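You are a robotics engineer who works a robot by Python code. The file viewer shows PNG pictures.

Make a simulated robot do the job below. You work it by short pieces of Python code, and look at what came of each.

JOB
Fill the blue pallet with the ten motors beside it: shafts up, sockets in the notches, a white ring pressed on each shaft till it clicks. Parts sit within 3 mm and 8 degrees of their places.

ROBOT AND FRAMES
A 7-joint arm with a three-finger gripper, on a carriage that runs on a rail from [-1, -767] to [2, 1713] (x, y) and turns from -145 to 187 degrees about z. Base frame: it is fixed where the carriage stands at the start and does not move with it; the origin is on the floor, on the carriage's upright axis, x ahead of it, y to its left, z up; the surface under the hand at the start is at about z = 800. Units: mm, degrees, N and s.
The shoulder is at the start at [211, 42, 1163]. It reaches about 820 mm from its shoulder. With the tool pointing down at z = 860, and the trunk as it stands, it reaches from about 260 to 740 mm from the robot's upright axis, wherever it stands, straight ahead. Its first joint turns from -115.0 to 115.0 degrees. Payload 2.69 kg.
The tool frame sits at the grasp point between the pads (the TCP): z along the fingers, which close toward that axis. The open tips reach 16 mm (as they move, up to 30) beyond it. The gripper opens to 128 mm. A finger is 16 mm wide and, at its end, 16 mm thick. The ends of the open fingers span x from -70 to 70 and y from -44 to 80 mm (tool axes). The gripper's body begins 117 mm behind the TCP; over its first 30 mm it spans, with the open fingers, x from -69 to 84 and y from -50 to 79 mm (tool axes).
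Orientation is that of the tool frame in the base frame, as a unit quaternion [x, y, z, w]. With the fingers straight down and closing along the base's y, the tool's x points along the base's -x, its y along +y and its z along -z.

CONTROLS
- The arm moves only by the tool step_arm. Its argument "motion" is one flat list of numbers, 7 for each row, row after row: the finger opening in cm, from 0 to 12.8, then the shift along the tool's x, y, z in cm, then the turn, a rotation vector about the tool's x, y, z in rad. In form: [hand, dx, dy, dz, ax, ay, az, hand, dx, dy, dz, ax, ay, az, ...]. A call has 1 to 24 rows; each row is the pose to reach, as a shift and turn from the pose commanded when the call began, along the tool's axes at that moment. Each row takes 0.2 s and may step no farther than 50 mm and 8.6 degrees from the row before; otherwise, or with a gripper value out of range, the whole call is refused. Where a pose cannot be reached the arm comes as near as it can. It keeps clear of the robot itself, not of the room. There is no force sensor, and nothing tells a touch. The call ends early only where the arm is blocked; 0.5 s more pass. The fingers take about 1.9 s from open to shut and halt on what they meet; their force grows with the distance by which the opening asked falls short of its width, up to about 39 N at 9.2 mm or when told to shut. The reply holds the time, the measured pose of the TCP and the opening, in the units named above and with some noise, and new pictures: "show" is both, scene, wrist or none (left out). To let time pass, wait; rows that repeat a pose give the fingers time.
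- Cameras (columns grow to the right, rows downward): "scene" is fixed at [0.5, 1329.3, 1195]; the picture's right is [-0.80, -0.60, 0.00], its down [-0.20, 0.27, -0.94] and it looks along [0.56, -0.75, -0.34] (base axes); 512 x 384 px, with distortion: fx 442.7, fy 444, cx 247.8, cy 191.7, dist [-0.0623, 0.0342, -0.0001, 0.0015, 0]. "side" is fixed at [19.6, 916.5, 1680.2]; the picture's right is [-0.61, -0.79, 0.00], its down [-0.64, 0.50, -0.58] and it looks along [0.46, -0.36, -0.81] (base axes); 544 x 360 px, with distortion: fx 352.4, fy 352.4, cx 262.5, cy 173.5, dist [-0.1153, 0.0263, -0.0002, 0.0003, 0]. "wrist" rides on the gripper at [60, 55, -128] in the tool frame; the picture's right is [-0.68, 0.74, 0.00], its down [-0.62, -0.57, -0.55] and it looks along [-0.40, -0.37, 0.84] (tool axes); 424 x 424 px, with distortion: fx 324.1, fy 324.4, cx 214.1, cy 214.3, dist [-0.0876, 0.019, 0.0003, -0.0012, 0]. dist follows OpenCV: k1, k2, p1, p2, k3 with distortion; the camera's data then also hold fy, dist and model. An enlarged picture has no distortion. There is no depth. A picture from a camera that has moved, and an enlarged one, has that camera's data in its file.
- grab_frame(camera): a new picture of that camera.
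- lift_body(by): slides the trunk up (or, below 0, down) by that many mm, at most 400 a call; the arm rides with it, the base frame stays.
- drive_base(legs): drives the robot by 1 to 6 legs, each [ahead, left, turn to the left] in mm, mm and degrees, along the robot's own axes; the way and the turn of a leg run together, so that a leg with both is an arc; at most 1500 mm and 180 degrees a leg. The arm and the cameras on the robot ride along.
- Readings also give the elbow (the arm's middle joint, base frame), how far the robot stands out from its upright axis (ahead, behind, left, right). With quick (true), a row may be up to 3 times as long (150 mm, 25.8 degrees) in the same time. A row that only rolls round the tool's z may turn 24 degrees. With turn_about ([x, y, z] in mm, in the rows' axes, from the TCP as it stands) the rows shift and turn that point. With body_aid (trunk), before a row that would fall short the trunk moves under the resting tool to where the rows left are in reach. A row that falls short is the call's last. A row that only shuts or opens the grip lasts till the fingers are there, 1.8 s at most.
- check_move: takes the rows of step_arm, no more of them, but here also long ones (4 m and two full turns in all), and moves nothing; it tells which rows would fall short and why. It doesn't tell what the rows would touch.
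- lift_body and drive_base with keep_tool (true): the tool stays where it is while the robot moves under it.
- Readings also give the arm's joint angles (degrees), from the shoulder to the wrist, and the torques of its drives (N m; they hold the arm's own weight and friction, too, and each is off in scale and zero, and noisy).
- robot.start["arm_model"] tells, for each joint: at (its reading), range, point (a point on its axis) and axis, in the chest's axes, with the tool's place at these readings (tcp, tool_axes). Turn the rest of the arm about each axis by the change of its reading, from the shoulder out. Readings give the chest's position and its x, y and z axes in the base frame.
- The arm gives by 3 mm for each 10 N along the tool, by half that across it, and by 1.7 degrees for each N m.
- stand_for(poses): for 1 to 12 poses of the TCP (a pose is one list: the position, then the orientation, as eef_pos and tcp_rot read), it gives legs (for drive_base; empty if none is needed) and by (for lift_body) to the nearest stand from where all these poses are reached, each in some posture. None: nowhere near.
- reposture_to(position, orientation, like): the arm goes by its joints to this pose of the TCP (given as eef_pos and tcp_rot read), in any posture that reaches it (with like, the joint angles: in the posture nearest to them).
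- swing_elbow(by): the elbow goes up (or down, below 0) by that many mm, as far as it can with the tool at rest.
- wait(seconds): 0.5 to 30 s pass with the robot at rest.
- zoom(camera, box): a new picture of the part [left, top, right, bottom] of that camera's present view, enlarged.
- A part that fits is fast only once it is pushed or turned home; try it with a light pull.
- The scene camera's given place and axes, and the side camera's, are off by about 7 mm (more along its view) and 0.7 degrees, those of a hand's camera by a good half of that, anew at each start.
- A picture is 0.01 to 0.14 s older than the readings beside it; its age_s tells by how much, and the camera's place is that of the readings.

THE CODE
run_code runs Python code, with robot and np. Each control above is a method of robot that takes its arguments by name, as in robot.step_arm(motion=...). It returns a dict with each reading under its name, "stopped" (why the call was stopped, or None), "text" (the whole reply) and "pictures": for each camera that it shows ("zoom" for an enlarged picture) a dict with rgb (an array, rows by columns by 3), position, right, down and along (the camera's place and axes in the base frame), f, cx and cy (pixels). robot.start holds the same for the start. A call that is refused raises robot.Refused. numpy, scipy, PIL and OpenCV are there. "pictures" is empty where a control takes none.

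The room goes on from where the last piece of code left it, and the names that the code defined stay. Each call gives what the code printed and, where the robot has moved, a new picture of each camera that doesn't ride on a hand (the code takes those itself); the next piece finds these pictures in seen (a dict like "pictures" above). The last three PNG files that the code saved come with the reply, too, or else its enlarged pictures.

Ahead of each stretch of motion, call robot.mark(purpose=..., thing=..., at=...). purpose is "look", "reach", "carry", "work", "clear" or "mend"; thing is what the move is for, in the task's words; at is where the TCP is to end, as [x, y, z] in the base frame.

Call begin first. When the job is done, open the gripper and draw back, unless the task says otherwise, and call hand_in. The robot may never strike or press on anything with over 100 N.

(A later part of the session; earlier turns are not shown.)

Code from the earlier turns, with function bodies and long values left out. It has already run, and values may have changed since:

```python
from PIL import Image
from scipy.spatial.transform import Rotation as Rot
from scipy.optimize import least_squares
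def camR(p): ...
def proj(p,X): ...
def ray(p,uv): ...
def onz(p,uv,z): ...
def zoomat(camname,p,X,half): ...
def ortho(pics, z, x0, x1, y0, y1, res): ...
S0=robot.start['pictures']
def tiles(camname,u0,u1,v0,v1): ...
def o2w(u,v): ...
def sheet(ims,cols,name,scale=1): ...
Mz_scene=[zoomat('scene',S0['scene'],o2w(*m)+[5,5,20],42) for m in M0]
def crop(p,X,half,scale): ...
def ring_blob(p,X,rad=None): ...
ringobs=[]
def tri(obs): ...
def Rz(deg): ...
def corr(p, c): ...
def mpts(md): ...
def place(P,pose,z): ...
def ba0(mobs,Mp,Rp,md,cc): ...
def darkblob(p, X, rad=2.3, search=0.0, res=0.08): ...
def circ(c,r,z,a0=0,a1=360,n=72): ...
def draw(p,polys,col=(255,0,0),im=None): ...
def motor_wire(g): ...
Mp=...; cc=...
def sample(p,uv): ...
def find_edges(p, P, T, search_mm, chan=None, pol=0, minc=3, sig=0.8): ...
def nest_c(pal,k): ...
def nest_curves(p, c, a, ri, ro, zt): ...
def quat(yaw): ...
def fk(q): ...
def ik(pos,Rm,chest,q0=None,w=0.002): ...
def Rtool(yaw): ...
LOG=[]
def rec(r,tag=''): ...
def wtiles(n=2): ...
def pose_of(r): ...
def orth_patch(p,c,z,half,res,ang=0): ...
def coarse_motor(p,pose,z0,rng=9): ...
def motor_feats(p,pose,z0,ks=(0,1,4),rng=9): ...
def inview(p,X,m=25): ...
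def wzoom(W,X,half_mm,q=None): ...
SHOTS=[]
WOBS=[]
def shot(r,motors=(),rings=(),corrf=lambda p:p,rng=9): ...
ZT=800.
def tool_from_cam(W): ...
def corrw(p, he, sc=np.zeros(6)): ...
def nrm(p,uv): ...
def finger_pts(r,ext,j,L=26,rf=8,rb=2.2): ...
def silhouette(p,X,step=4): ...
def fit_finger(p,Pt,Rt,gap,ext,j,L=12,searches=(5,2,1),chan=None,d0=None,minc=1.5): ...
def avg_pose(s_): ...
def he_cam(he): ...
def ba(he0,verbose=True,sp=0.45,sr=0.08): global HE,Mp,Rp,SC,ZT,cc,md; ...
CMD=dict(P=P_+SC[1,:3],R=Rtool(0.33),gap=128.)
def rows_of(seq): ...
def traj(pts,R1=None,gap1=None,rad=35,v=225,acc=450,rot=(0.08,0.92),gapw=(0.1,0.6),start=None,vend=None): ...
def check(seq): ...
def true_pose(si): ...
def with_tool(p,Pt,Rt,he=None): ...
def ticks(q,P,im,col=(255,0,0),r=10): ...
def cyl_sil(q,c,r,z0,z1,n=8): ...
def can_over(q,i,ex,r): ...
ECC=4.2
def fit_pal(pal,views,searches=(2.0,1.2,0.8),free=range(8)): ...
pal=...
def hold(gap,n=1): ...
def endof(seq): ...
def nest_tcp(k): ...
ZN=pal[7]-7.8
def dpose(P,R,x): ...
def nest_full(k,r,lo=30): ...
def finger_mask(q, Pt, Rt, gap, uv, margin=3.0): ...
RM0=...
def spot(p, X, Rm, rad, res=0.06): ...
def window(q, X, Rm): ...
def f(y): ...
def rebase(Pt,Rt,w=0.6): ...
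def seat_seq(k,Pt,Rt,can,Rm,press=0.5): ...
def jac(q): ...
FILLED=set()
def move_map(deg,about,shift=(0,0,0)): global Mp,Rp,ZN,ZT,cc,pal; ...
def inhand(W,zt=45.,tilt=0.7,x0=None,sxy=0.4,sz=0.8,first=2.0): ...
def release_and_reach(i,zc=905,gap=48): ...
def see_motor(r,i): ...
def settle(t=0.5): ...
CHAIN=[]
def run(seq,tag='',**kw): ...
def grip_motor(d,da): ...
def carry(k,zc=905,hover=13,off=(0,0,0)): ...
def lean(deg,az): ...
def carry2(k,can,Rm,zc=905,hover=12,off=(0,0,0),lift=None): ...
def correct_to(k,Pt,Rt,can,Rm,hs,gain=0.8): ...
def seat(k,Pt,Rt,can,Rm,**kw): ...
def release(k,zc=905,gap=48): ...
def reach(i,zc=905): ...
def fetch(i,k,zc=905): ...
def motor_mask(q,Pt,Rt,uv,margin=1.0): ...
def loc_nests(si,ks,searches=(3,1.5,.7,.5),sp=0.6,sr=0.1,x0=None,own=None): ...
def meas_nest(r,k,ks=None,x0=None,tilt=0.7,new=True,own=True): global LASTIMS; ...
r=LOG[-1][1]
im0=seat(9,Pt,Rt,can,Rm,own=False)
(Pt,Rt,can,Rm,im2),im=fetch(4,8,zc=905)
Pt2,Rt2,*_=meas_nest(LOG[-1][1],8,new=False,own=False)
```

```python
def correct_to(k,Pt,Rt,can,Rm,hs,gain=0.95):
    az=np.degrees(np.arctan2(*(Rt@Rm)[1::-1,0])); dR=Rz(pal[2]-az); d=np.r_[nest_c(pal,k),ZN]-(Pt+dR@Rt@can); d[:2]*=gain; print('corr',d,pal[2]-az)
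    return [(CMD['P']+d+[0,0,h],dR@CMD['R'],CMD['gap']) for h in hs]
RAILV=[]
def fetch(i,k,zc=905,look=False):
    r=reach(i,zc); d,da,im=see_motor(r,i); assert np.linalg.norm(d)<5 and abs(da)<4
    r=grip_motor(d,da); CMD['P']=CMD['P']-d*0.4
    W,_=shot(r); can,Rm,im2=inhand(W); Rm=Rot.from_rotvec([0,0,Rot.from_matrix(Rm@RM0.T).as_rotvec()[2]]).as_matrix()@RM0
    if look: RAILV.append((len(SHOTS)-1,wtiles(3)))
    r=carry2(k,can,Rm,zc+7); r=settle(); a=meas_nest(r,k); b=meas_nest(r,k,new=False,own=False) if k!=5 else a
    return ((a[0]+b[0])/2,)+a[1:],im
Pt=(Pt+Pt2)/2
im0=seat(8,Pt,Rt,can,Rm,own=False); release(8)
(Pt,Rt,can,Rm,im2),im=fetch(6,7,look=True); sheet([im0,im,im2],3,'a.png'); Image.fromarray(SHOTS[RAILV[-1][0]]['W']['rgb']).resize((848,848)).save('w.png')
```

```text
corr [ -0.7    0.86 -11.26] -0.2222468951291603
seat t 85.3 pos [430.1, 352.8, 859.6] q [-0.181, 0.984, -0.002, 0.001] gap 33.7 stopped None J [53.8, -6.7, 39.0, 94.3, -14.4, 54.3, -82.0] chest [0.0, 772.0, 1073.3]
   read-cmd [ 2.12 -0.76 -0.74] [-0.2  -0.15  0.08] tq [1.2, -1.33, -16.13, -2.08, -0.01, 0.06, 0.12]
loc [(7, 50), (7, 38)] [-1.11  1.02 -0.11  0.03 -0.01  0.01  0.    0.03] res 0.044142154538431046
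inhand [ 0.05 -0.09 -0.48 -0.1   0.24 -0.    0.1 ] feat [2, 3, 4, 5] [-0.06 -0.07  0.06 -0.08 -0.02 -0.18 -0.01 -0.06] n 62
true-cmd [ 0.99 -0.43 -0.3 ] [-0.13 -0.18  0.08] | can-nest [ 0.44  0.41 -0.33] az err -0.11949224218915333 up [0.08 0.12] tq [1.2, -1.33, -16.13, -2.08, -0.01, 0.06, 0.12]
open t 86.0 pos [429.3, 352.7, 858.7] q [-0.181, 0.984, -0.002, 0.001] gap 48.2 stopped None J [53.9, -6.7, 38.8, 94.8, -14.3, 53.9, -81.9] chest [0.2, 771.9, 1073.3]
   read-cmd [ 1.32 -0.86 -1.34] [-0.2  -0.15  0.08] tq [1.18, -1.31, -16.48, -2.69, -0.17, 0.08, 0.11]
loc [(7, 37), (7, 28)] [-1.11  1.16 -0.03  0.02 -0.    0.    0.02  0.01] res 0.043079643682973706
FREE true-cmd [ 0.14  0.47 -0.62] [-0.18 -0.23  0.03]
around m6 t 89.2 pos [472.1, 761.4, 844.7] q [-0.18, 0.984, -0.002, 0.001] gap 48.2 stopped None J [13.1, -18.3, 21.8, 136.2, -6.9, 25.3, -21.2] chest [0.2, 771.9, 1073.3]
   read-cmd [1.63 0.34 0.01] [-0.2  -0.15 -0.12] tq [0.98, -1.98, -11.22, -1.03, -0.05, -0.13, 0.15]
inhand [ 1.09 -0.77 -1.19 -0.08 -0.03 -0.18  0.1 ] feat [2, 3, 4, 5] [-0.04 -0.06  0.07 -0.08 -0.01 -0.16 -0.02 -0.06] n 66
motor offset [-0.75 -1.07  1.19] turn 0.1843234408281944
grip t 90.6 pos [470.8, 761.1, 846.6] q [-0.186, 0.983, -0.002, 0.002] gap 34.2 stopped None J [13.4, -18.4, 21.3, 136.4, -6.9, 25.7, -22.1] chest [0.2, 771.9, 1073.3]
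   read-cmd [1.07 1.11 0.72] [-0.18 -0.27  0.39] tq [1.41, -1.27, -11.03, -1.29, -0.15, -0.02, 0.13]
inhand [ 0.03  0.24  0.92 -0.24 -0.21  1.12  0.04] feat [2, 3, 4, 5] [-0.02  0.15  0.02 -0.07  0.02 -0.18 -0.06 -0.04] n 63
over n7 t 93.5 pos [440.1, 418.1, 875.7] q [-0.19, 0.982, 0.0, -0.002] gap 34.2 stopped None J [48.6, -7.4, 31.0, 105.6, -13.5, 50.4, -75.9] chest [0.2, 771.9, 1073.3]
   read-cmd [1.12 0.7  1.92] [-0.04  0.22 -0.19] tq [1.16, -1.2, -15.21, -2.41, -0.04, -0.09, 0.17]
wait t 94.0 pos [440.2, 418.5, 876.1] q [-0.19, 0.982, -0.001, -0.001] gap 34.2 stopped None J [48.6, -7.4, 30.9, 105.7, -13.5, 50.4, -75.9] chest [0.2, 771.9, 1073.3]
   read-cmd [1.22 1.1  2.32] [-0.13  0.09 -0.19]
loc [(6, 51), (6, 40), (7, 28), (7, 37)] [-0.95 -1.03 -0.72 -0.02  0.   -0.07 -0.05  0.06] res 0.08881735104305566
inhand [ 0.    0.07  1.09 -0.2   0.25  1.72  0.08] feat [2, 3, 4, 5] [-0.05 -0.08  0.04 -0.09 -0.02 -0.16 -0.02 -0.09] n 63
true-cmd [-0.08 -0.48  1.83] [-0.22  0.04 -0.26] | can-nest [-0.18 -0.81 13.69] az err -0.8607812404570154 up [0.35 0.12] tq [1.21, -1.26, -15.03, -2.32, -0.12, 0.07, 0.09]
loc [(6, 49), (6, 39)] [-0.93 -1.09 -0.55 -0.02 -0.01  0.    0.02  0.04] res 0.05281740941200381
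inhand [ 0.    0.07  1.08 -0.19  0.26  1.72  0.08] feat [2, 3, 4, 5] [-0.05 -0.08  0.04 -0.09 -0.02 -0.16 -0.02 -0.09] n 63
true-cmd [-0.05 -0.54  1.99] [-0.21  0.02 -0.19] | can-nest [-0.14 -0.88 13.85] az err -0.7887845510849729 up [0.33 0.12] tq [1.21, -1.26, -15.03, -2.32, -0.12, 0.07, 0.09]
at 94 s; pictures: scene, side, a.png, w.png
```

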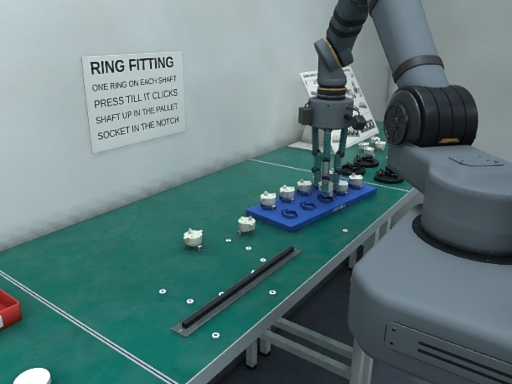

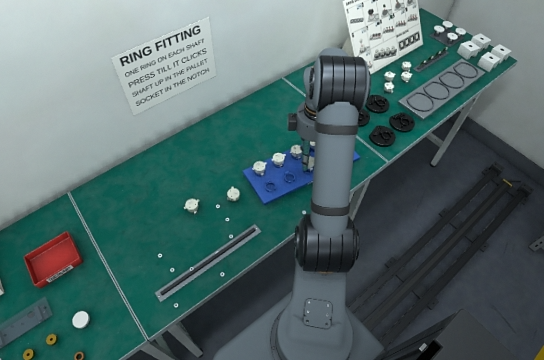

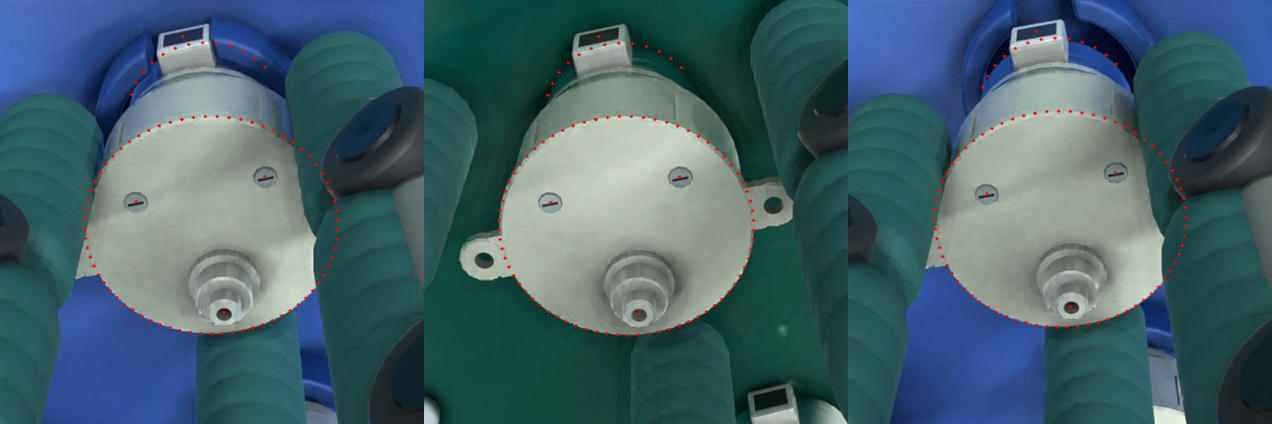

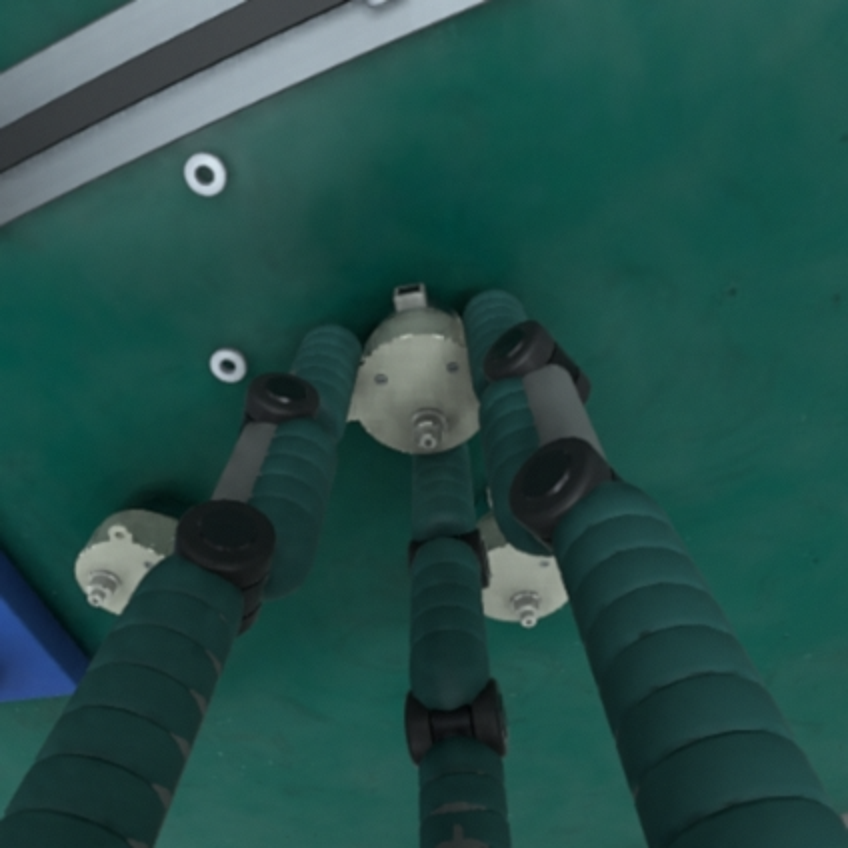

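```python
im0=seat(7,Pt,Rt,can,Rm,own=False); release(7)
(Pt,Rt,can,Rm,im2),im=fetch(5,6,look=True); sheet([im0,im,im2],3,'a.png'); Image.fromarray(SHOTS[-1]['W']['rgb']).resize((848,848)).save('w.png')
```

```text
corr [  0.17   0.86 -13.77] 0.8607812404570154
seat t 95.3 pos [439.5, 418.6, 861.5] q [-0.2, 0.98, -0.003, 0.0] gap 34.2 stopped None J [48.6, -7.5, 32.7, 107.0, -12.4, 46.7, -75.8] chest [-0.3, 772.3, 1073.4]
   read-cmd [0.35 0.34 2.29] [-0.34 -0.07  0.12] tq [1.54, -1.37, -12.58, -1.62, -0.02, -0.19, 0.08]
loc [(6, 49), (6, 39)] [-0.18 -0.02 -0.13  0.03 -0.02 -0.01  0.    0.04] res 0.05229722207841353
inhand [ 0.01  0.07  1.07 -0.21  0.25  1.71  0.08] feat [2, 3, 4, 5] [-0.05 -0.07  0.04 -0.1  -0.01 -0.16 -0.02 -0.09] n 63
true-cmd [0.08 0.01 2.03] [-0.29 -0.12  0.06] | can-nest [ 0.26  0.39 -0.68] az err 0.3277166169516761 up [0.18 0.19] tq [1.54, -1.37, -12.58, -1.62, -0.02, -0.19, 0.08]
open t 96.1 pos [439.2, 418.4, 859.4] q [-0.2, 0.98, -0.003, 0.0] gap 48.2 stopped None J [48.6, -7.5, 32.8, 107.3, -12.2, 46.2, -75.6] chest [0.2, 772.0, 1073.3]
   read-cmd [0.05 0.14 0.49] [-0.34 -0.07  0.12] tq [1.26, -1.21, -15.47, -2.31, -0.19, -0.03, 0.13]
loc [(6, 37), (6, 28)] [-0.28  0.   -0.28 -0.01 -0.   -0.    0.02  0.03] res 0.04293132752273265
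FREE true-cmd [-0.31  0.    0.28] [-0.23 -0.1  -0.  ]
around m5 t 99.3 pos [545.7, 765.6, 844.5] q [-0.224, 0.975, 0.002, 0.0] gap 48.2 stopped None J [16.4, -21.9, 31.3, 115.7, -9.5, 38.2, -30.1] chest [0.2, 771.9, 1073.8]
   read-cmd [ 1.16  1.15 -0.19] [0.22 0.05 0.2 ] tq [1.42, -1.38, -14.08, -1.63, -0.07, -0.13, 0.14]
inhand [ 0.5   0.02  0.14  0.08  0.08 -0.02  0.08] feat [2, 3, 4, 5] [-0.08 -0.08  0.04 -0.06 -0.01 -0.16  0.01 -0.08] n 66
motor offset [-0.47 -0.24 -0.14] turn 0.020146470425913776
grip t 100.8 pos [545.5, 765.4, 844.3] q [-0.224, 0.975, 0.002, 0.0] gap 33.8 stopped None J [16.4, -21.9, 31.3, 115.7, -9.5, 38.2, -30.1] chest [0.2, 771.9, 1073.8]
   read-cmd [ 1.43  1.19 -0.24] [0.22 0.05 0.18] tq [1.25, -1.29, -14.06, -1.64, -0.07, -0.14, 0.14]
inhand [ 0.06 -0.05 -0.24  0.22 -0.   -0.95  0.1 ] feat [2, 3, 4, 5] [-0.05 -0.07  0.06 -0.08 -0.02 -0.17 -0.01 -0.07] n 63
over n6 t 103.7 pos [451.4, 482.2, 873.8] q [-0.174, 0.985, 0.0, -0.001] gap 33.8 stopped None J [44.5, -11.2, 26.8, 115.2, -11.6, 44.3, -64.5] chest [0.3, 771.9, 1073.8]
   read-cmd [ 2.12 -0.86  1.17] [-0.02  0.11  0.02] tq [1.72, -1.42, -14.18, -1.93, -0.08, -0.11, 0.15]
wait t 104.2 pos [451.0, 482.4, 873.8] q [-0.174, 0.985, 0.0, -0.001] gap 33.8 stopped None J [44.5, -11.2, 26.7, 115.3, -11.6, 44.2, -64.5] chest [0.2, 771.9, 1073.8]
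   read-cmd [ 1.72 -0.66  1.17] [-0.02  0.11  0.02]
loc [(5, 51), (5, 39), (6, 37), (6, 37)] [-1.12  0.82 -1.3   0.05 -0.02 -0.1  -0.05  0.09] res 0.08276403675982434
inhand [ 0.06 -0.07 -0.26  0.21 -0.   -0.89  0.1 ] feat [2, 3, 4, 5] [-0.07 -0.07  0.06 -0.08 -0.02 -0.17 -0.01 -0.08] n 64
true-cmd [ 1.04 -0.23 -1.15] [ 0.04 -0.02 -0.08] | can-nest [ 1.07 -0.22 10.87] az err -0.14193935921628054 up [-0.1   0.16] tq [1.2, -1.45, -13.78, -2.11, -0.16, 0.04, 0.14]
loc [(5, 49), (5, 39)] [-1.13  0.75 -0.81 -0.01 -0.01  0.01  0.03  0.05] res 0.053227566785369856
inhand [ 0.07 -0.06 -0.27  0.19 -0.01 -0.91  0.1 ] feat [2, 3, 4, 5] [-0.06 -0.07  0.06 -0.08 -0.02 -0.17 -0.01 -0.08] n 63
true-cmd [ 1.03 -0.3  -0.66] [-0.02 -0.01  0.03] | can-nest [ 1.04 -0.32 11.37] az err -0.009965986048854347 up [-0.09  0.2 ] tq [1.2, -1.45, -13.78, -2.11, -0.16, 0.04, 0.14]
at 104 s; pictures: scene, side, a.png, w.png
```

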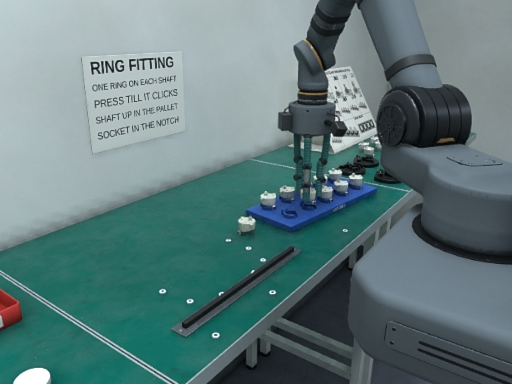

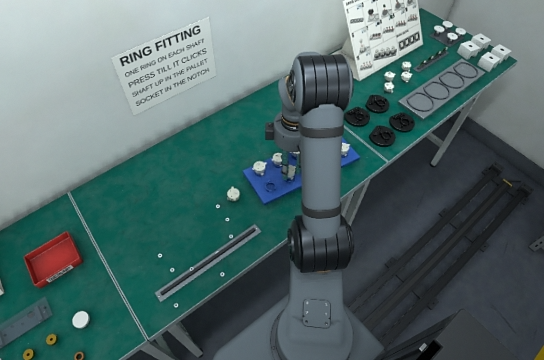

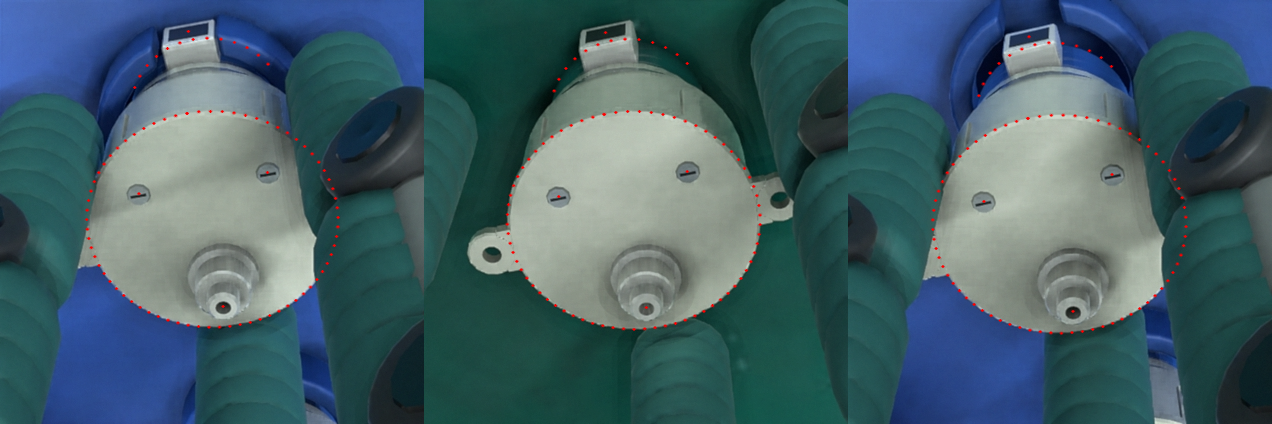

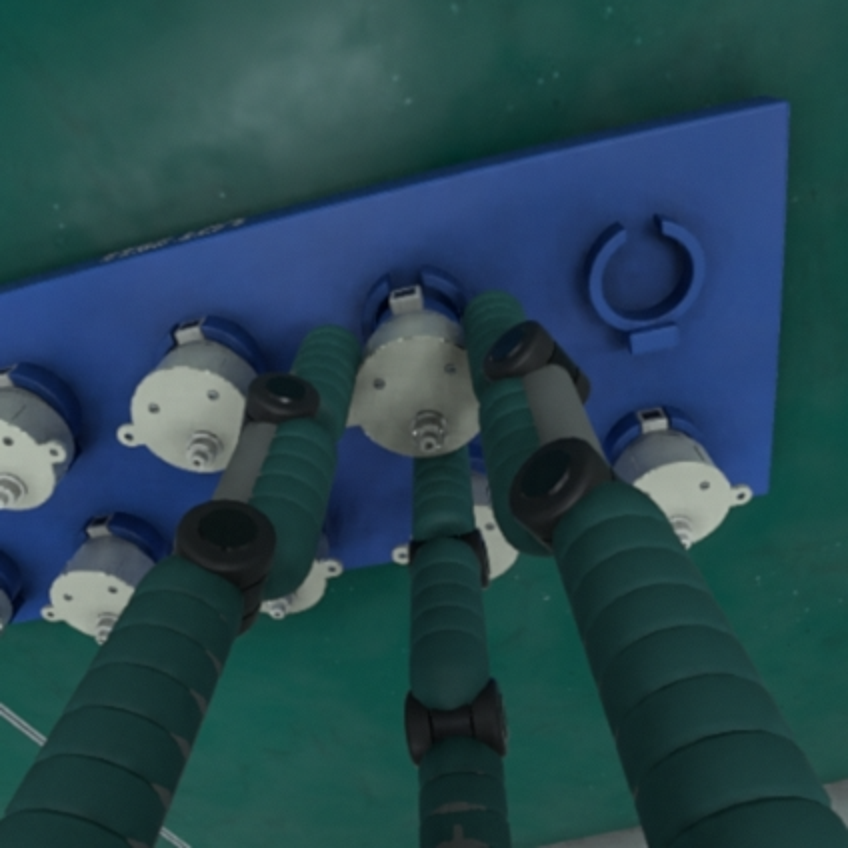

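```python
def pal2w(L): return np.atleast_2d(L)@Rz(pal[2]).T+[pal[0],pal[1],0]
def w2pal(X): return (np.atleast_2d(X)-[pal[0],pal[1],0])@Rz(pal[2])
def pal_edges(si,Pt,Rt,xe=None,ye=None,sm=1.5):
    W=SHOTS[si]['W']; q=with_tool(W,Pt,Rt); out=[]
    for nm,L,T in(('front',np.array([[xe,y,ZT+0.5] for y in np.arange(-172,-80,2.)]),[0,1,0]),('left',np.array([[x,ye,ZN] for x in np.arange(0,68,2.)]),[1,0,0])):
        P=pal2w(L); T=np.tile(Rz(pal[2])@T,(len(P),1)); p=wzoom(W,P.mean(0),45,q); qq=with_tool(p,Pt,Rt)
        m=finger_mask(qq,Pt,Rt,34,proj(qq,P)); idx,e,n,sc=find_edges(qq,P[m],T[m],sm,chan=(0,-.6,1),minc=2); out.append((nm,p,w2pal(onz(qq,e,L[0,2])),e))
    return out
si=len(SHOTS)-1; q=with_tool(SHOTS[si]['W'],Pt,Rt); print(w2pal(onz(q,[[394,51],[384,246]],ZN)),w2pal(onz(q,[[383,48.5],[200,87]],ZT)))
c_=w2pal(onz(q,[[394,51]],ZN))[0]
E=pal_edges(si,Pt,Rt,c_[0],c_[1],2.5); XE=np.median(E[0][2][:,0]); YE=np.median(E[1][2][:,1]); print(XE,E[0][2][:,0].std(),YE,E[1][2][:,1].std())
im0=seat(6,Pt,Rt,can,Rm,own=False); release(6)
(Pt,Rt,can,Rm,im2),im=fetch(8,5); sheet([im0,im,im2]+LASTIMS,4,'a.png')
E=pal_edges(len(SHOTS)-1,Pt,Rt,XE,YE,2.5); print('edge diffs',np.median(E[0][2][:,0])-XE,E[0][2][:,0].std(),np.median(E[1][2][:,1])-YE,E[1][2][:,1].std())
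```

```text
[[  69.01 -173.77  815.85]
 [ -63.69 -174.09  815.85]] [[  68.09 -175.28  799.69]
 [  69.89  -69.88  799.69]]
68.96153034384693 0.04576001611274359 -174.0313311976534 0.0459284833153363
corr [ -1.01   0.25 -11.11] 0.14193935921628054
seat t 105.5 pos [447.7, 482.9, 859.8] q [-0.174, 0.985, 0.0, -0.001] gap 33.8 stopped None J [44.6, -11.1, 28.2, 116.4, -10.7, 41.1, -63.8] chest [0.2, 772.0, 1073.8]
   read-cmd [-0.57 -0.41 -0.92] [-0.02  0.11 -0.13] tq [1.45, -1.22, -13.49, -1.83, -0.06, 0.05, 0.08]
loc [(5, 49), (5, 39)] [ 0.09  0.62  0.1   0.04 -0.03 -0.01 -0.01  0.04] res 0.05009036319683045
inhand [ 0.06 -0.07 -0.26  0.19 -0.   -0.91  0.1 ] feat [2, 3, 4, 5] [-0.06 -0.08  0.06 -0.08 -0.02 -0.17 -0.01 -0.08] n 63
true-cmd [ 0.49 -0.53 -0.95] [ 0.08  0.03 -0.09] | can-nest [-0.54 -0.23 -0.83] az err 0.0034284824560586458 up [-0.04  0.1 ] tq [1.45, -1.22, -13.49, -1.83, -0.06, 0.05, 0.08]
open t 106.0 pos [447.6, 483.0, 859.8] q [-0.174, 0.985, 0.0, -0.001] gap 48.0 stopped None J [44.6, -11.1, 28.2, 116.5, -10.7, 41.1, -63.8] chest [0.2, 771.9, 1073.8]
   read-cmd [-0.67 -0.31 -0.62] [-0.02  0.11 -0.13] tq [1.21, -1.43, -13.88, -2.01, -0.15, 0.0, 0.13]
loc [(5, 42), (5, 29)] [-0.05  0.59 -0.01  0.01 -0.01 -0.    0.02  0.02] res 0.03977480502162213
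FREE true-cmd [ 0.26 -0.5  -0.75] [ 0.05  0.05 -0.09]
around m8 t 111.0 pos [498.7, 650.0, 845.1] q [0.687, 0.726, -0.001, 0.0] gap 48.0 stopped None J [9.9, 9.3, 26.7, 125.3, -8.3, 32.6, 59.9] chest [0.2, 771.9, 1073.8]
   read-cmd [-1.61  0.2   0.41] [-0.08  0.08  0.14] tq [1.15, -1.0, -13.35, -1.36, -0.08, -0.15, 0.14]
inhand [-0.06  0.93  1.28 -0.02 -0.07  0.03  0.06] feat [2, 3, 4, 5] [ 0.03 -0.19  0.16  0.23 -0.07 -0.15 -0.01 -0.09] n 65
motor offset [ 0.94 -0.04 -1.28] turn -0.028262306879945243
grip t 112.4 pos [501.6, 649.4, 844.5] q [0.687, 0.726, -0.001, 0.0] gap 34.2 stopped None J [9.9, 9.2, 27.0, 125.0, -8.3, 32.5, 59.9] chest [0.2, 771.9, 1073.8]
   read-cmd [ 0.34 -0.36  1.09] [-0.08  0.08  0.17] tq [1.26, -1.28, -12.92, -1.64, -0.14, -0.07, 0.13]
inhand [ 0.06 -0.24 -0.27 -0.12 -0.15 -0.15  0.08] feat [2, 3, 4, 5] [ 0.02 -0.19  0.12  0.02 -0.06 -0.17 -0.02 -0.06] n 64
over n5 t 117.7 pos [460.3, 548.4, 875.9] q [-0.182, 0.983, -0.001, 0.002] gap 34.2 stopped None J [37.4, -11.7, 22.0, 123.0, -10.3, 40.3, -56.8] chest [0.1, 772.0, 1073.8]
   read-cmd [0.74 0.12 0.76] [-0.07 -0.25  0.16] tq [0.99, -1.7, -12.14, -1.98, -0.18, 0.07, 0.1]
over n5 t 118.3 pos [460.2, 548.8, 872.0] q [-0.183, 0.983, -0.002, 0.003] gap 34.2 stopped None J [37.5, -11.7, 22.4, 123.3, -10.1, 39.5, -56.7] chest [0.2, 772.0, 1073.8]
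   read-cmd [ 0.64  0.52 -0.59] [-0.16 -0.38  0.27] tq [1.17, -1.31, -12.63, -1.76, -0.12, -0.12, 0.16]
wait t 118.8 pos [460.2, 548.9, 872.0] q [-0.183, 0.983, -0.002, 0.003] gap 34.2 stopped None J [37.4, -11.7, 22.4, 123.3, -10.1, 39.5, -56.7] chest [0.2, 771.9, 1073.8]
   read-cmd [ 0.64  0.62 -0.59] [-0.16 -0.38  0.27]
loc [(5, 31), (5, 35)] [-1.23 -0.77 -0.34  0.    0.01  0.   -0.05  0.09] res 0.13373111989826791
inhand [ 0.07 -0.18 -0.3  -0.11 -0.43 -0.66  0.05] feat [2, 3, 4, 5] [ 0.01  0.17  0.   -0.06  0.01 -0.19 -0.07 -0.03] n 64
true-cmd [-0.38 -0.12 -0.2 ] [-0.12 -0.33  0.31] | can-nest [-0.05 -0.19 11.79] az err 0.8111206718487267 up [-0.7  -0.14] tq [1.45, -1.3, -12.53, -2.15, -0.13, -0.01, 0.12]
edge diffs 0.11679348359648145 0.048652528950079967 -0.6043113112825438 0.032326215520506865
at 119 s; pictures: scene, side, a.png
```

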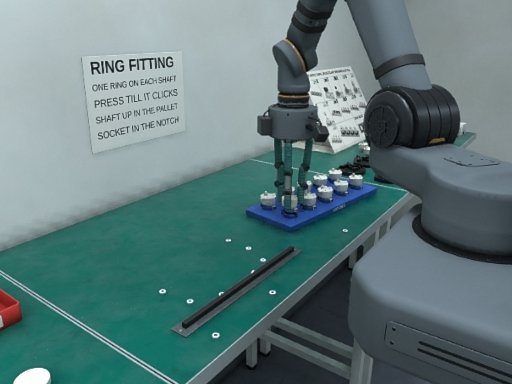

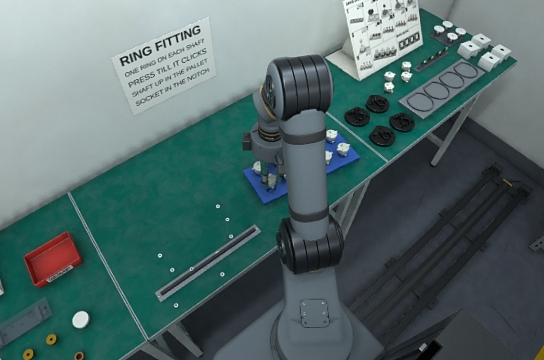

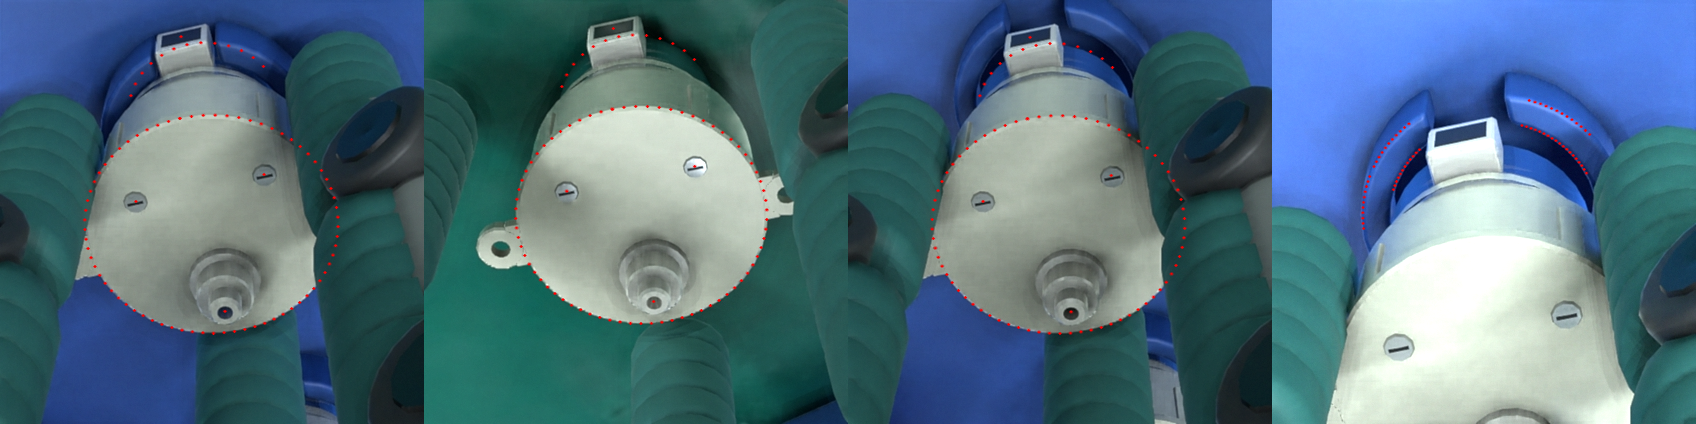

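```python
Pt=Pt+[0.05,-0.3,0]
r=run(correct_to(5,Pt,Rt,can,Rm,(10,8.7,6,2,-0.8)),'seat'); W,_=shot(r); can,Rm,im=inhand(W)
p=zoomat('scene',corr(S0['scene'],cc['scene']),[*nest_c(pal,5),830],43); sheet([im,p['rgb']],2,'a.png',1.4)
```

```text
corr [ -0.     0.41 -11.79] -0.8111206718487267
seat t 120.3 pos [459.0, 548.4, 859.9] q [-0.174, 0.985, -0.001, 0.001] gap 34.2 stopped None J [37.1, -11.4, 24.4, 124.2, -9.3, 36.2, -54.7] chest [0.1, 771.9, 1073.8]
   read-cmd [-0.56 -0.3  -0.1 ] [-0.09 -0.13  0.02] tq [1.15, -1.36, -12.29, -1.7, -0.12, 0.13, 0.08]
inhand [ 0.08 -0.23 -0.26 -0.    0.02 -0.02  0.09] feat [2, 3, 4, 5] [-0.06 -0.08  0.06 -0.08 -0.02 -0.16 -0.02 -0.08] n 64
at 120 s; pictures: scene, side, a.png
```

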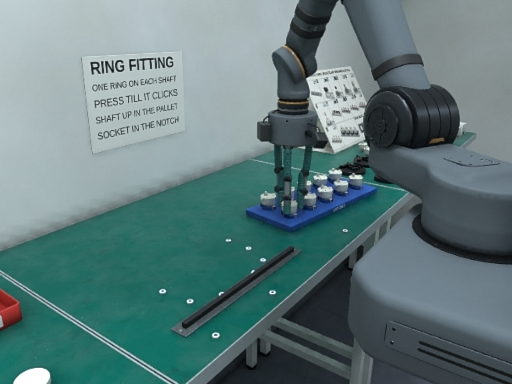

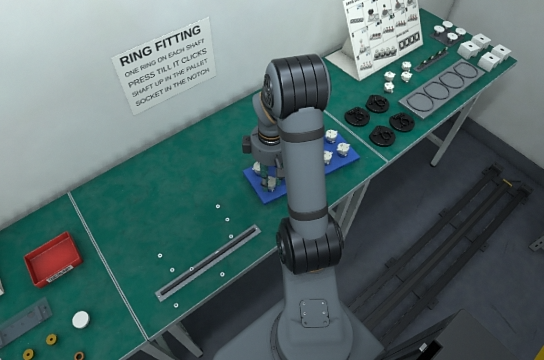

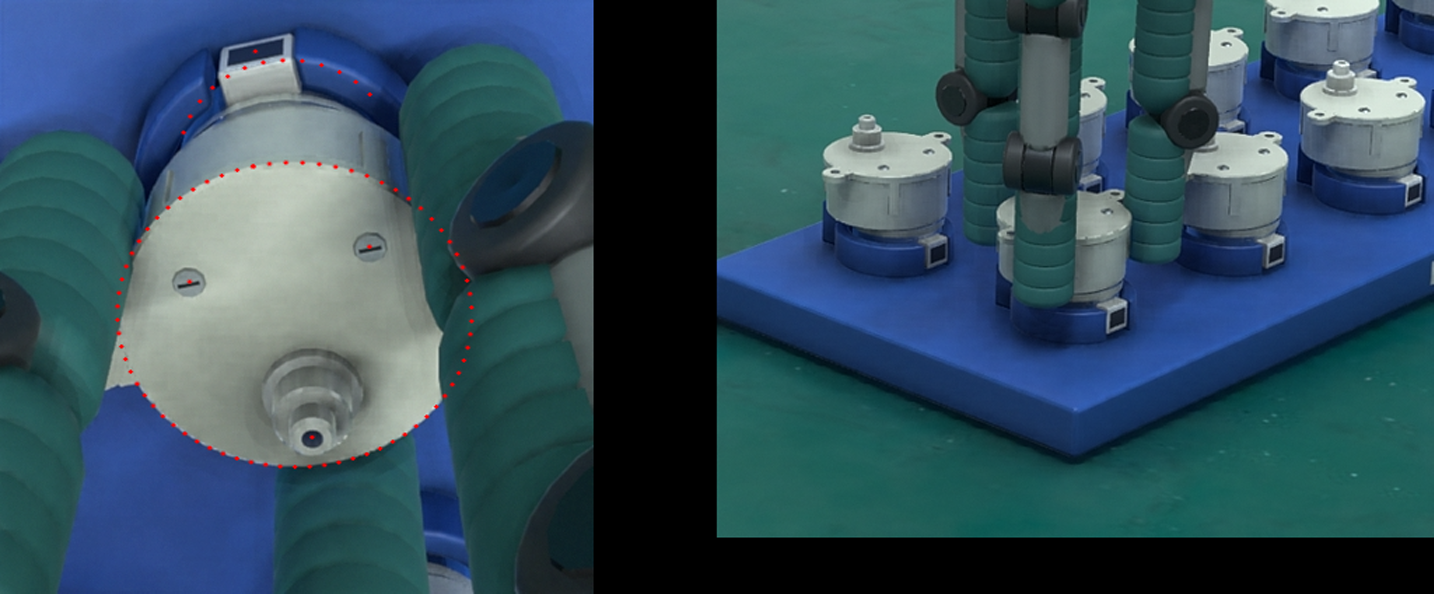

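```python
FILLED.add(5)
I3=np.eye(3);O3=np.zeros(3)
p=wzoom(W,[-8*.866,-4,11],8,with_tool(W,O3,I3)); q=with_tool(p,O3,I3); sh=can+Rm@[-ECC-8,0,0]
def tcirc(r,h): return circ((0,0),r,h,0,345,24)@Rm.T+sh
qa=crop(q,sh+Rm@[0,0,33],200,1.5); a=ticks(qa,np.vstack([tcirc(2.3,37),tcirc(4,33.5),tcirc(5,29.7)]),np.clip(qa['rgb']*1.5,0,255).astype(np.uint8),r=16)
qb=crop(corr(Mz_scene[0],cc['scene']),place(np.array([[-8,0,33]]),Mp[0],ZT)[0],38,8); c=place(np.array([[-8,0,0]]),Mp[0],ZT)[0]
b=ticks(qb,np.vstack([circ(c,2.3,ZT+37,0,345,24),circ(c,4,ZT+33.5,0,345,24),circ(c,2.3,ZT+33.5,0,345,24)]),qb['rgb'].copy(),r=16)
o=[o for o in WOBS if o[1]=='r' and o[0]==2][0]; qc=with_tool(o[4],*true_pose(2)); X=onz(qc,o[5],ZT+1.6)[0]; qc=crop(qc,X,75,4)
c_=ticks(qc,np.vstack([circ(X,5.25,ZT+1.6,0,345,24),circ(X,2.3,ZT+1.6,0,345,24)]),qc['rgb'].copy(),r=16)
o=[o for o in ringobs if o[0]==5 and o[1]=='scene'][0]; qd=corr(o[2],cc['scene']); X=onz(qd,o[3],ZT+1.6)[0]; qd=crop(qd,X,38,8)
d_=ticks(qd,np.vstack([circ(X,5.25,ZT+0,0,345,24),circ(X,5.25,ZT+3.2,0,345,24),circ(X,2.3,ZT+3.2,0,345,24)]),qd['rgb'].copy(),r=16)
sheet([a,b,c_,d_],2,'a.png')
```

```text
at 120 s; pictures: a.png
```

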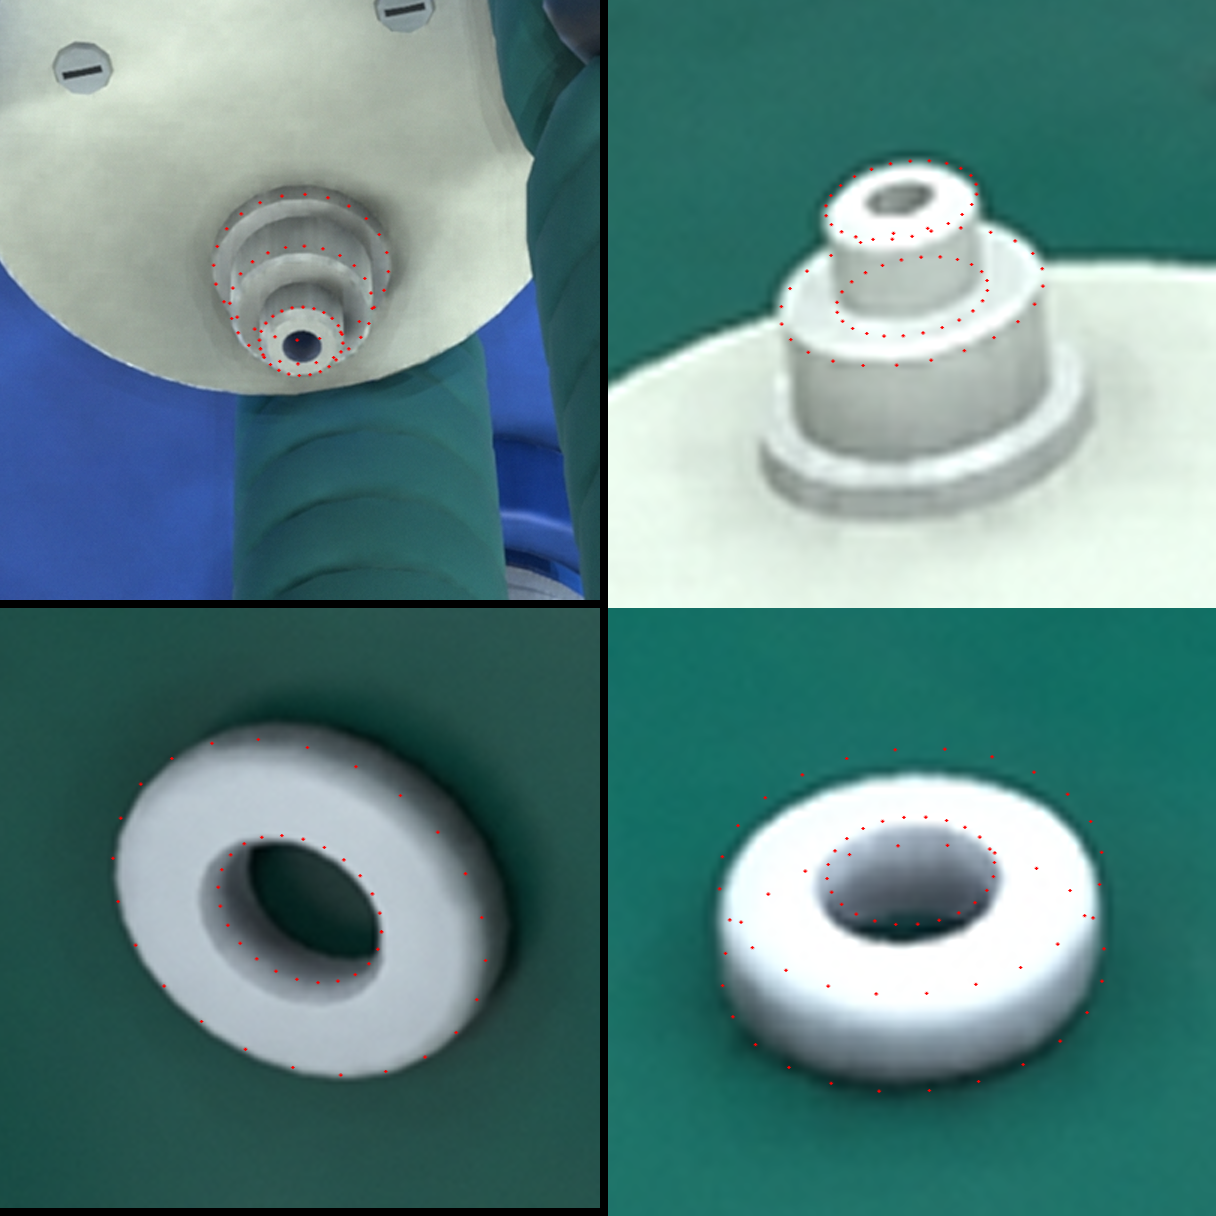

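```python
def chain_poses(P0,R0):
    out={}; P,R=P0,R0
    for li,rel in CHAIN:
        dp,dR=rel[-1]; P,R=P+R@dp,R@dR; out[li]=(P,R)
    return out
def cmd_at(cp,li): return cp[max(k for k in cp if k<=li)]
li0=CHAIN[0][0]; dp,dR=CHAIN[0][1][-1]; Pc,Rc=LOG[li0][1]['cmd']; R00=Rc@dR.T; P00=Pc-R00@dp
def fit_chain(first=0):
    def f(x):
        cp=chain_poses(*dpose(P00,R00,x)); r=[]
        for li in range(max(li0,first),len(LOG)):
            if LOG[li][0] in('wait','press','touch'): continue
            P,R=pose_of(LOG[li][1]); C,CRm=cmd_at(cp,li); r+=list((P-C)/1.0)+list(np.degrees(Rot.from_matrix(R@CRm.T).as_rotvec())/0.25)
        return np.array(r)
    s=least_squares(f,np.zeros(6),loss='soft_l1'); return chain_poses(*dpose(P00,R00,s.x))
cp=fit_chain()
for li in range(li0,len(LOG)):
    t,r=LOG[li]; P,R=pose_of(r); C,CRm=cmd_at(cp,li)
    print('%-10s'%t,'read',P-C,np.degrees(Rot.from_matrix(R@CRm.T).as_rotvec()),'true',(r['true'][0]-C) if 'true' in r else '',' chest',r['chest position'])
```

```text
grip       read [-2.42 -1.79 -0.19] [ 0.18 -0.33 -0.09] true   chest [0.7, 772.0, 1073.1]
over n3    read [ 1.48 -0.57 -0.02] [-0.14 -0.08 -0.03] true [-0.45 -0.3  -0.51]  chest [0.8, 772.0, 1072.8]
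wait       read [ 1.58 -0.47  0.08] [-0.36 -0.12 -0.15] true [ 0.19  0.27 -0.81]  chest [0.7, 772.0, 1072.8]
lower      read [ 0.63  0.93 -1.86] [-0.14 -0.08 -0.11] true   chest [0.7, 772.0, 1072.8]
wait       read [ 0.93  1.03 -1.56] [-0.14 -0.08 -0.11] true [-0.24  0.53 -1.88]  chest [0.7, 772.0, 1072.8]
seat       read [-0.64  0.66 -1.21] [-0.25 -0.1  -0.18] true [-0.7   0.44 -0.44]  chest [0.7, 772.0, 1072.8]
open       read [-1.14  2.06 -0.81] [ 0.03  0.3  -0.06] true   chest [0.7, 772.0, 1072.8]
around m7  read [ 0.12 -0.9  -0.4 ] [ 0.01  0.17 -0.18] true   chest [0.6, 772.0, 1072.8]
grip       read [-0.31 -0.79 -0.66] [ 0.    0.05 -0.1 ] true   chest [0.7, 772.0, 1072.8]
over n2    read [ 1.18 -0.09 -0.52] [-0.   -0.06  0.04] true   chest [-0.1, 772.2, 1073.3]
wait       read [ 0.88 -0.29 -1.02] [ 0.11 -0.04  0.04] true [ 0.15  0.75 -1.86]  chest [-0.1, 772.2, 1073.3]
seat       read [ 0.14  0.31 -0.  ] [-0.02  0.05  0.09] true [-0.35  1.   -0.54]  chest [0.0, 772.2, 1073.3]
open       read [0.14 0.31 0.6 ] [-0.02  0.05  0.09] true   chest [-0.1, 772.2, 1073.3]
around m2  read [-0.36  0.73 -0.27] [-0.13 -0.13  0.1 ] true   chest [-0.2, 772.1, 1073.3]
grip       read [-0.74  0.5  -0.92] [-0.13 -0.13  0.1 ] true   chest [-0.1, 772.2, 1073.3]
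over n1    read [-0.4   1.36 -1.35] [ 0.1   0.25 -0.05] true   chest [0.2, 771.9, 1073.8]
wait       read [-0.1   1.66 -1.05] [ 0.1   0.25 -0.05] true [ 0.15  2.54 -1.44]  chest [0.2, 771.9, 1073.8]
seat       read [ 0.24  1.99 -1.57] [ 0.1   0.25 -0.08] true [-0.28  1.83 -0.71]  chest [0.2, 772.2, 1073.8]
open       read [-0.56  0.1   0.03] [ 0.12  0.13 -0.08] true   chest [0.2, 771.9, 1073.8]
around m9  read [-0.09  0.23  1.4 ] [ 0.17  0.18 -0.02] true   chest [0.0, 772.0, 1073.8]
grip       read [ 0.59  0.78 -0.07] [ 0.07  0.05 -0.05] true   chest [0.2, 771.9, 1073.8]
over n0    read [ 0.95 -0.65 -0.61] [-0.09  0.26  0.1 ] true   chest [0.2, 771.9, 1073.8]
wait       read [ 0.75 -0.75 -0.61] [-0.09  0.26  0.1 ] true [ 0.86  0.01 -0.64]  chest [0.2, 771.9, 1073.8]
seat       read [-0.38 -0.8   0.76] [0.05 0.16 0.14] true [ 0.44 -0.4   0.17]  chest [0.2, 772.0, 1073.8]
open       read [ 0.12  0.4  -0.44] [0.05 0.16 0.14] true [-0.2   0.5  -0.08]  chest [0.2, 771.9, 1073.8]
around m3  read [ 1.01 -0.42  1.03] [ 0.14 -0.19 -0.09] true   chest [0.2, 772.0, 1073.8]
grip       read [-0.46  1.01 -0.73] [ 0.14 -0.19  0.29] true   chest [0.2, 771.9, 1073.8]
over n9    read [-0.02 -0.59 -0.7 ] [-0.23 -0.11 -0.03] true   chest [0.2, 771.9, 1073.7]
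wait       read [ 0.28 -0.19 -0.3 ] [-0.23 -0.11 -0.03] true [-0.24 -0.09 -2.42]  chest [0.2, 771.9, 1073.7]
seat       read [-1.27 -1.62  0.14] [-0.21 -0.23 -0.16] true [-0.66 -0.72 -0.54]  chest [0.3, 771.9, 1073.7]
open       read [-1.27 -1.62  0.64] [ 0.2   0.08 -0.16] true [-0.7  -0.94 -0.13]  chest [0.2, 771.9, 1073.7]
around m4  read [0.14 0.25 1.44] [ 0.01 -0.06 -0.17] true   chest [0.2, 772.0, 1073.3]
grip       read [ 0.05 -1.39  1.92] [-0.11 -0.05  0.16] true   chest [0.2, 772.0, 1073.3]
over n8    read [ 0.25 -3.43  0.51] [ 0.04 -0.08  0.23] true   chest [0.2, 772.0, 1073.3]
wait       read [ 0.35 -3.13  0.61] [ 0.15 -0.06  0.23] true [-0.62 -1.66  0.24]  chest [0.2, 771.9, 1073.3]
seat       read [ 1.03 -1.35 -0.12] [-0.07 -0.11 -0.02] true [-0.1  -1.03  0.32]  chest [0.0, 772.0, 1073.3]
open       read [ 0.23 -1.45 -0.72] [-0.07 -0.11 -0.02] true [-0.95 -0.13 -0.  ]  chest [0.2, 771.9, 1073.3]
around m6  read [1.23 0.03 0.77] [-0.13 -0.17 -0.2 ] true   chest [0.2, 771.9, 1073.3]
grip       read [0.67 0.8  1.47] [-0.11 -0.29  0.31] true   chest [0.2, 771.9, 1073.3]
over n7    read [0.51 0.83 1.72] [ 0.03  0.2  -0.27] true   chest [0.2, 771.9, 1073.3]
wait       read [0.61 1.23 2.12] [-0.06  0.07 -0.27] true [-0.66 -0.42  1.79]  chest [0.2, 771.9, 1073.3]
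seat       read [-0.25  0.48  2.09] [-0.26 -0.09  0.04] true [-0.52  0.15  1.83]  chest [-0.3, 772.3, 1073.4]
open       read [-0.55  0.28  0.29] [-0.26 -0.09  0.04] true [-0.91  0.15  0.08]  chest [0.2, 772.0, 1073.3]
around m5  read [ 0.85  1.14 -0.06] [0.23 0.   0.12] true   chest [0.2, 771.9, 1073.8]
grip       read [ 1.12  1.19 -0.11] [0.23 0.   0.1 ] true   chest [0.2, 771.9, 1073.8]
over n6    read [ 1.58 -0.63  1.24] [-0.01  0.06 -0.07] true   chest [0.3, 771.9, 1073.8]
wait       read [ 1.18 -0.43  1.24] [-0.01  0.06 -0.07] true [ 0.48 -0.07 -0.6 ]  chest [0.2, 771.9, 1073.8]
seat       read [-1.11 -0.17 -0.85] [-0.01  0.06 -0.21] true [-0.05 -0.3  -0.88]  chest [0.2, 772.0, 1073.8]
open       read [-1.21 -0.07 -0.55] [-0.01  0.06 -0.21] true [-0.28 -0.27 -0.69]  chest [0.2, 771.9, 1073.8]
around m8  read [-1.64 -0.01  0.05] [-0.06  0.04  0.03] true   chest [0.2, 771.9, 1073.8]
grip       read [ 0.32 -0.57  0.73] [-0.06  0.04  0.06] true   chest [0.2, 771.9, 1073.8]
over n5    read [ 0.12 -0.02  0.85] [-0.05 -0.28  0.05] true   chest [0.1, 772.0, 1073.8]
over n5    read [ 0.03  0.38 -0.5 ] [-0.14 -0.41  0.16] true   chest [0.2, 772.0, 1073.8]
wait       read [ 0.03  0.48 -0.5 ] [-0.14 -0.41  0.16] true [-1.   -0.25 -0.11]  chest [0.2, 771.9, 1073.8]
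seat       read [-1.16 -0.42 -0.02] [-0.07 -0.17 -0.08] true   chest [0.1, 771.9, 1073.8]
at 120 s; pictures: none, as the robot has not moved
```

```python
CP=fit_chain(); C,CRm=cmd_at(CP,len(LOG)-1); print(C-CMD['P'],np.degrees(Rot.from_matrix(CRm@CMD['R'].T).as_rotvec()))
CMD['P'],CMD['R']=C+[-0.45,0.1,-0.3],CRm
qs=corr(S0['side'],cc['side']); qc=corr(S0['scene'],cc['scene'])
A=[];V={}
for nm,X in(('L',[380,962,803]),('R',[378,657,803])):
    for cam,q0,h,s in(('side',qs,45,7),('scene',qc,75 if nm=='L' else 55,4.2 if nm=='L' else 5.7)):
        q=crop(corr(zoomat(cam,q0,X,43),cc[cam]),X,h,s); V[nm,cam]=q; A.append(q['rgb'][:627,:627])
sheet(A,2,'a.png')
```

```text
[ 0.61  0.13 -0.09] [-0.02  0.03  0.11]
at 120 s; pictures: a.png
```

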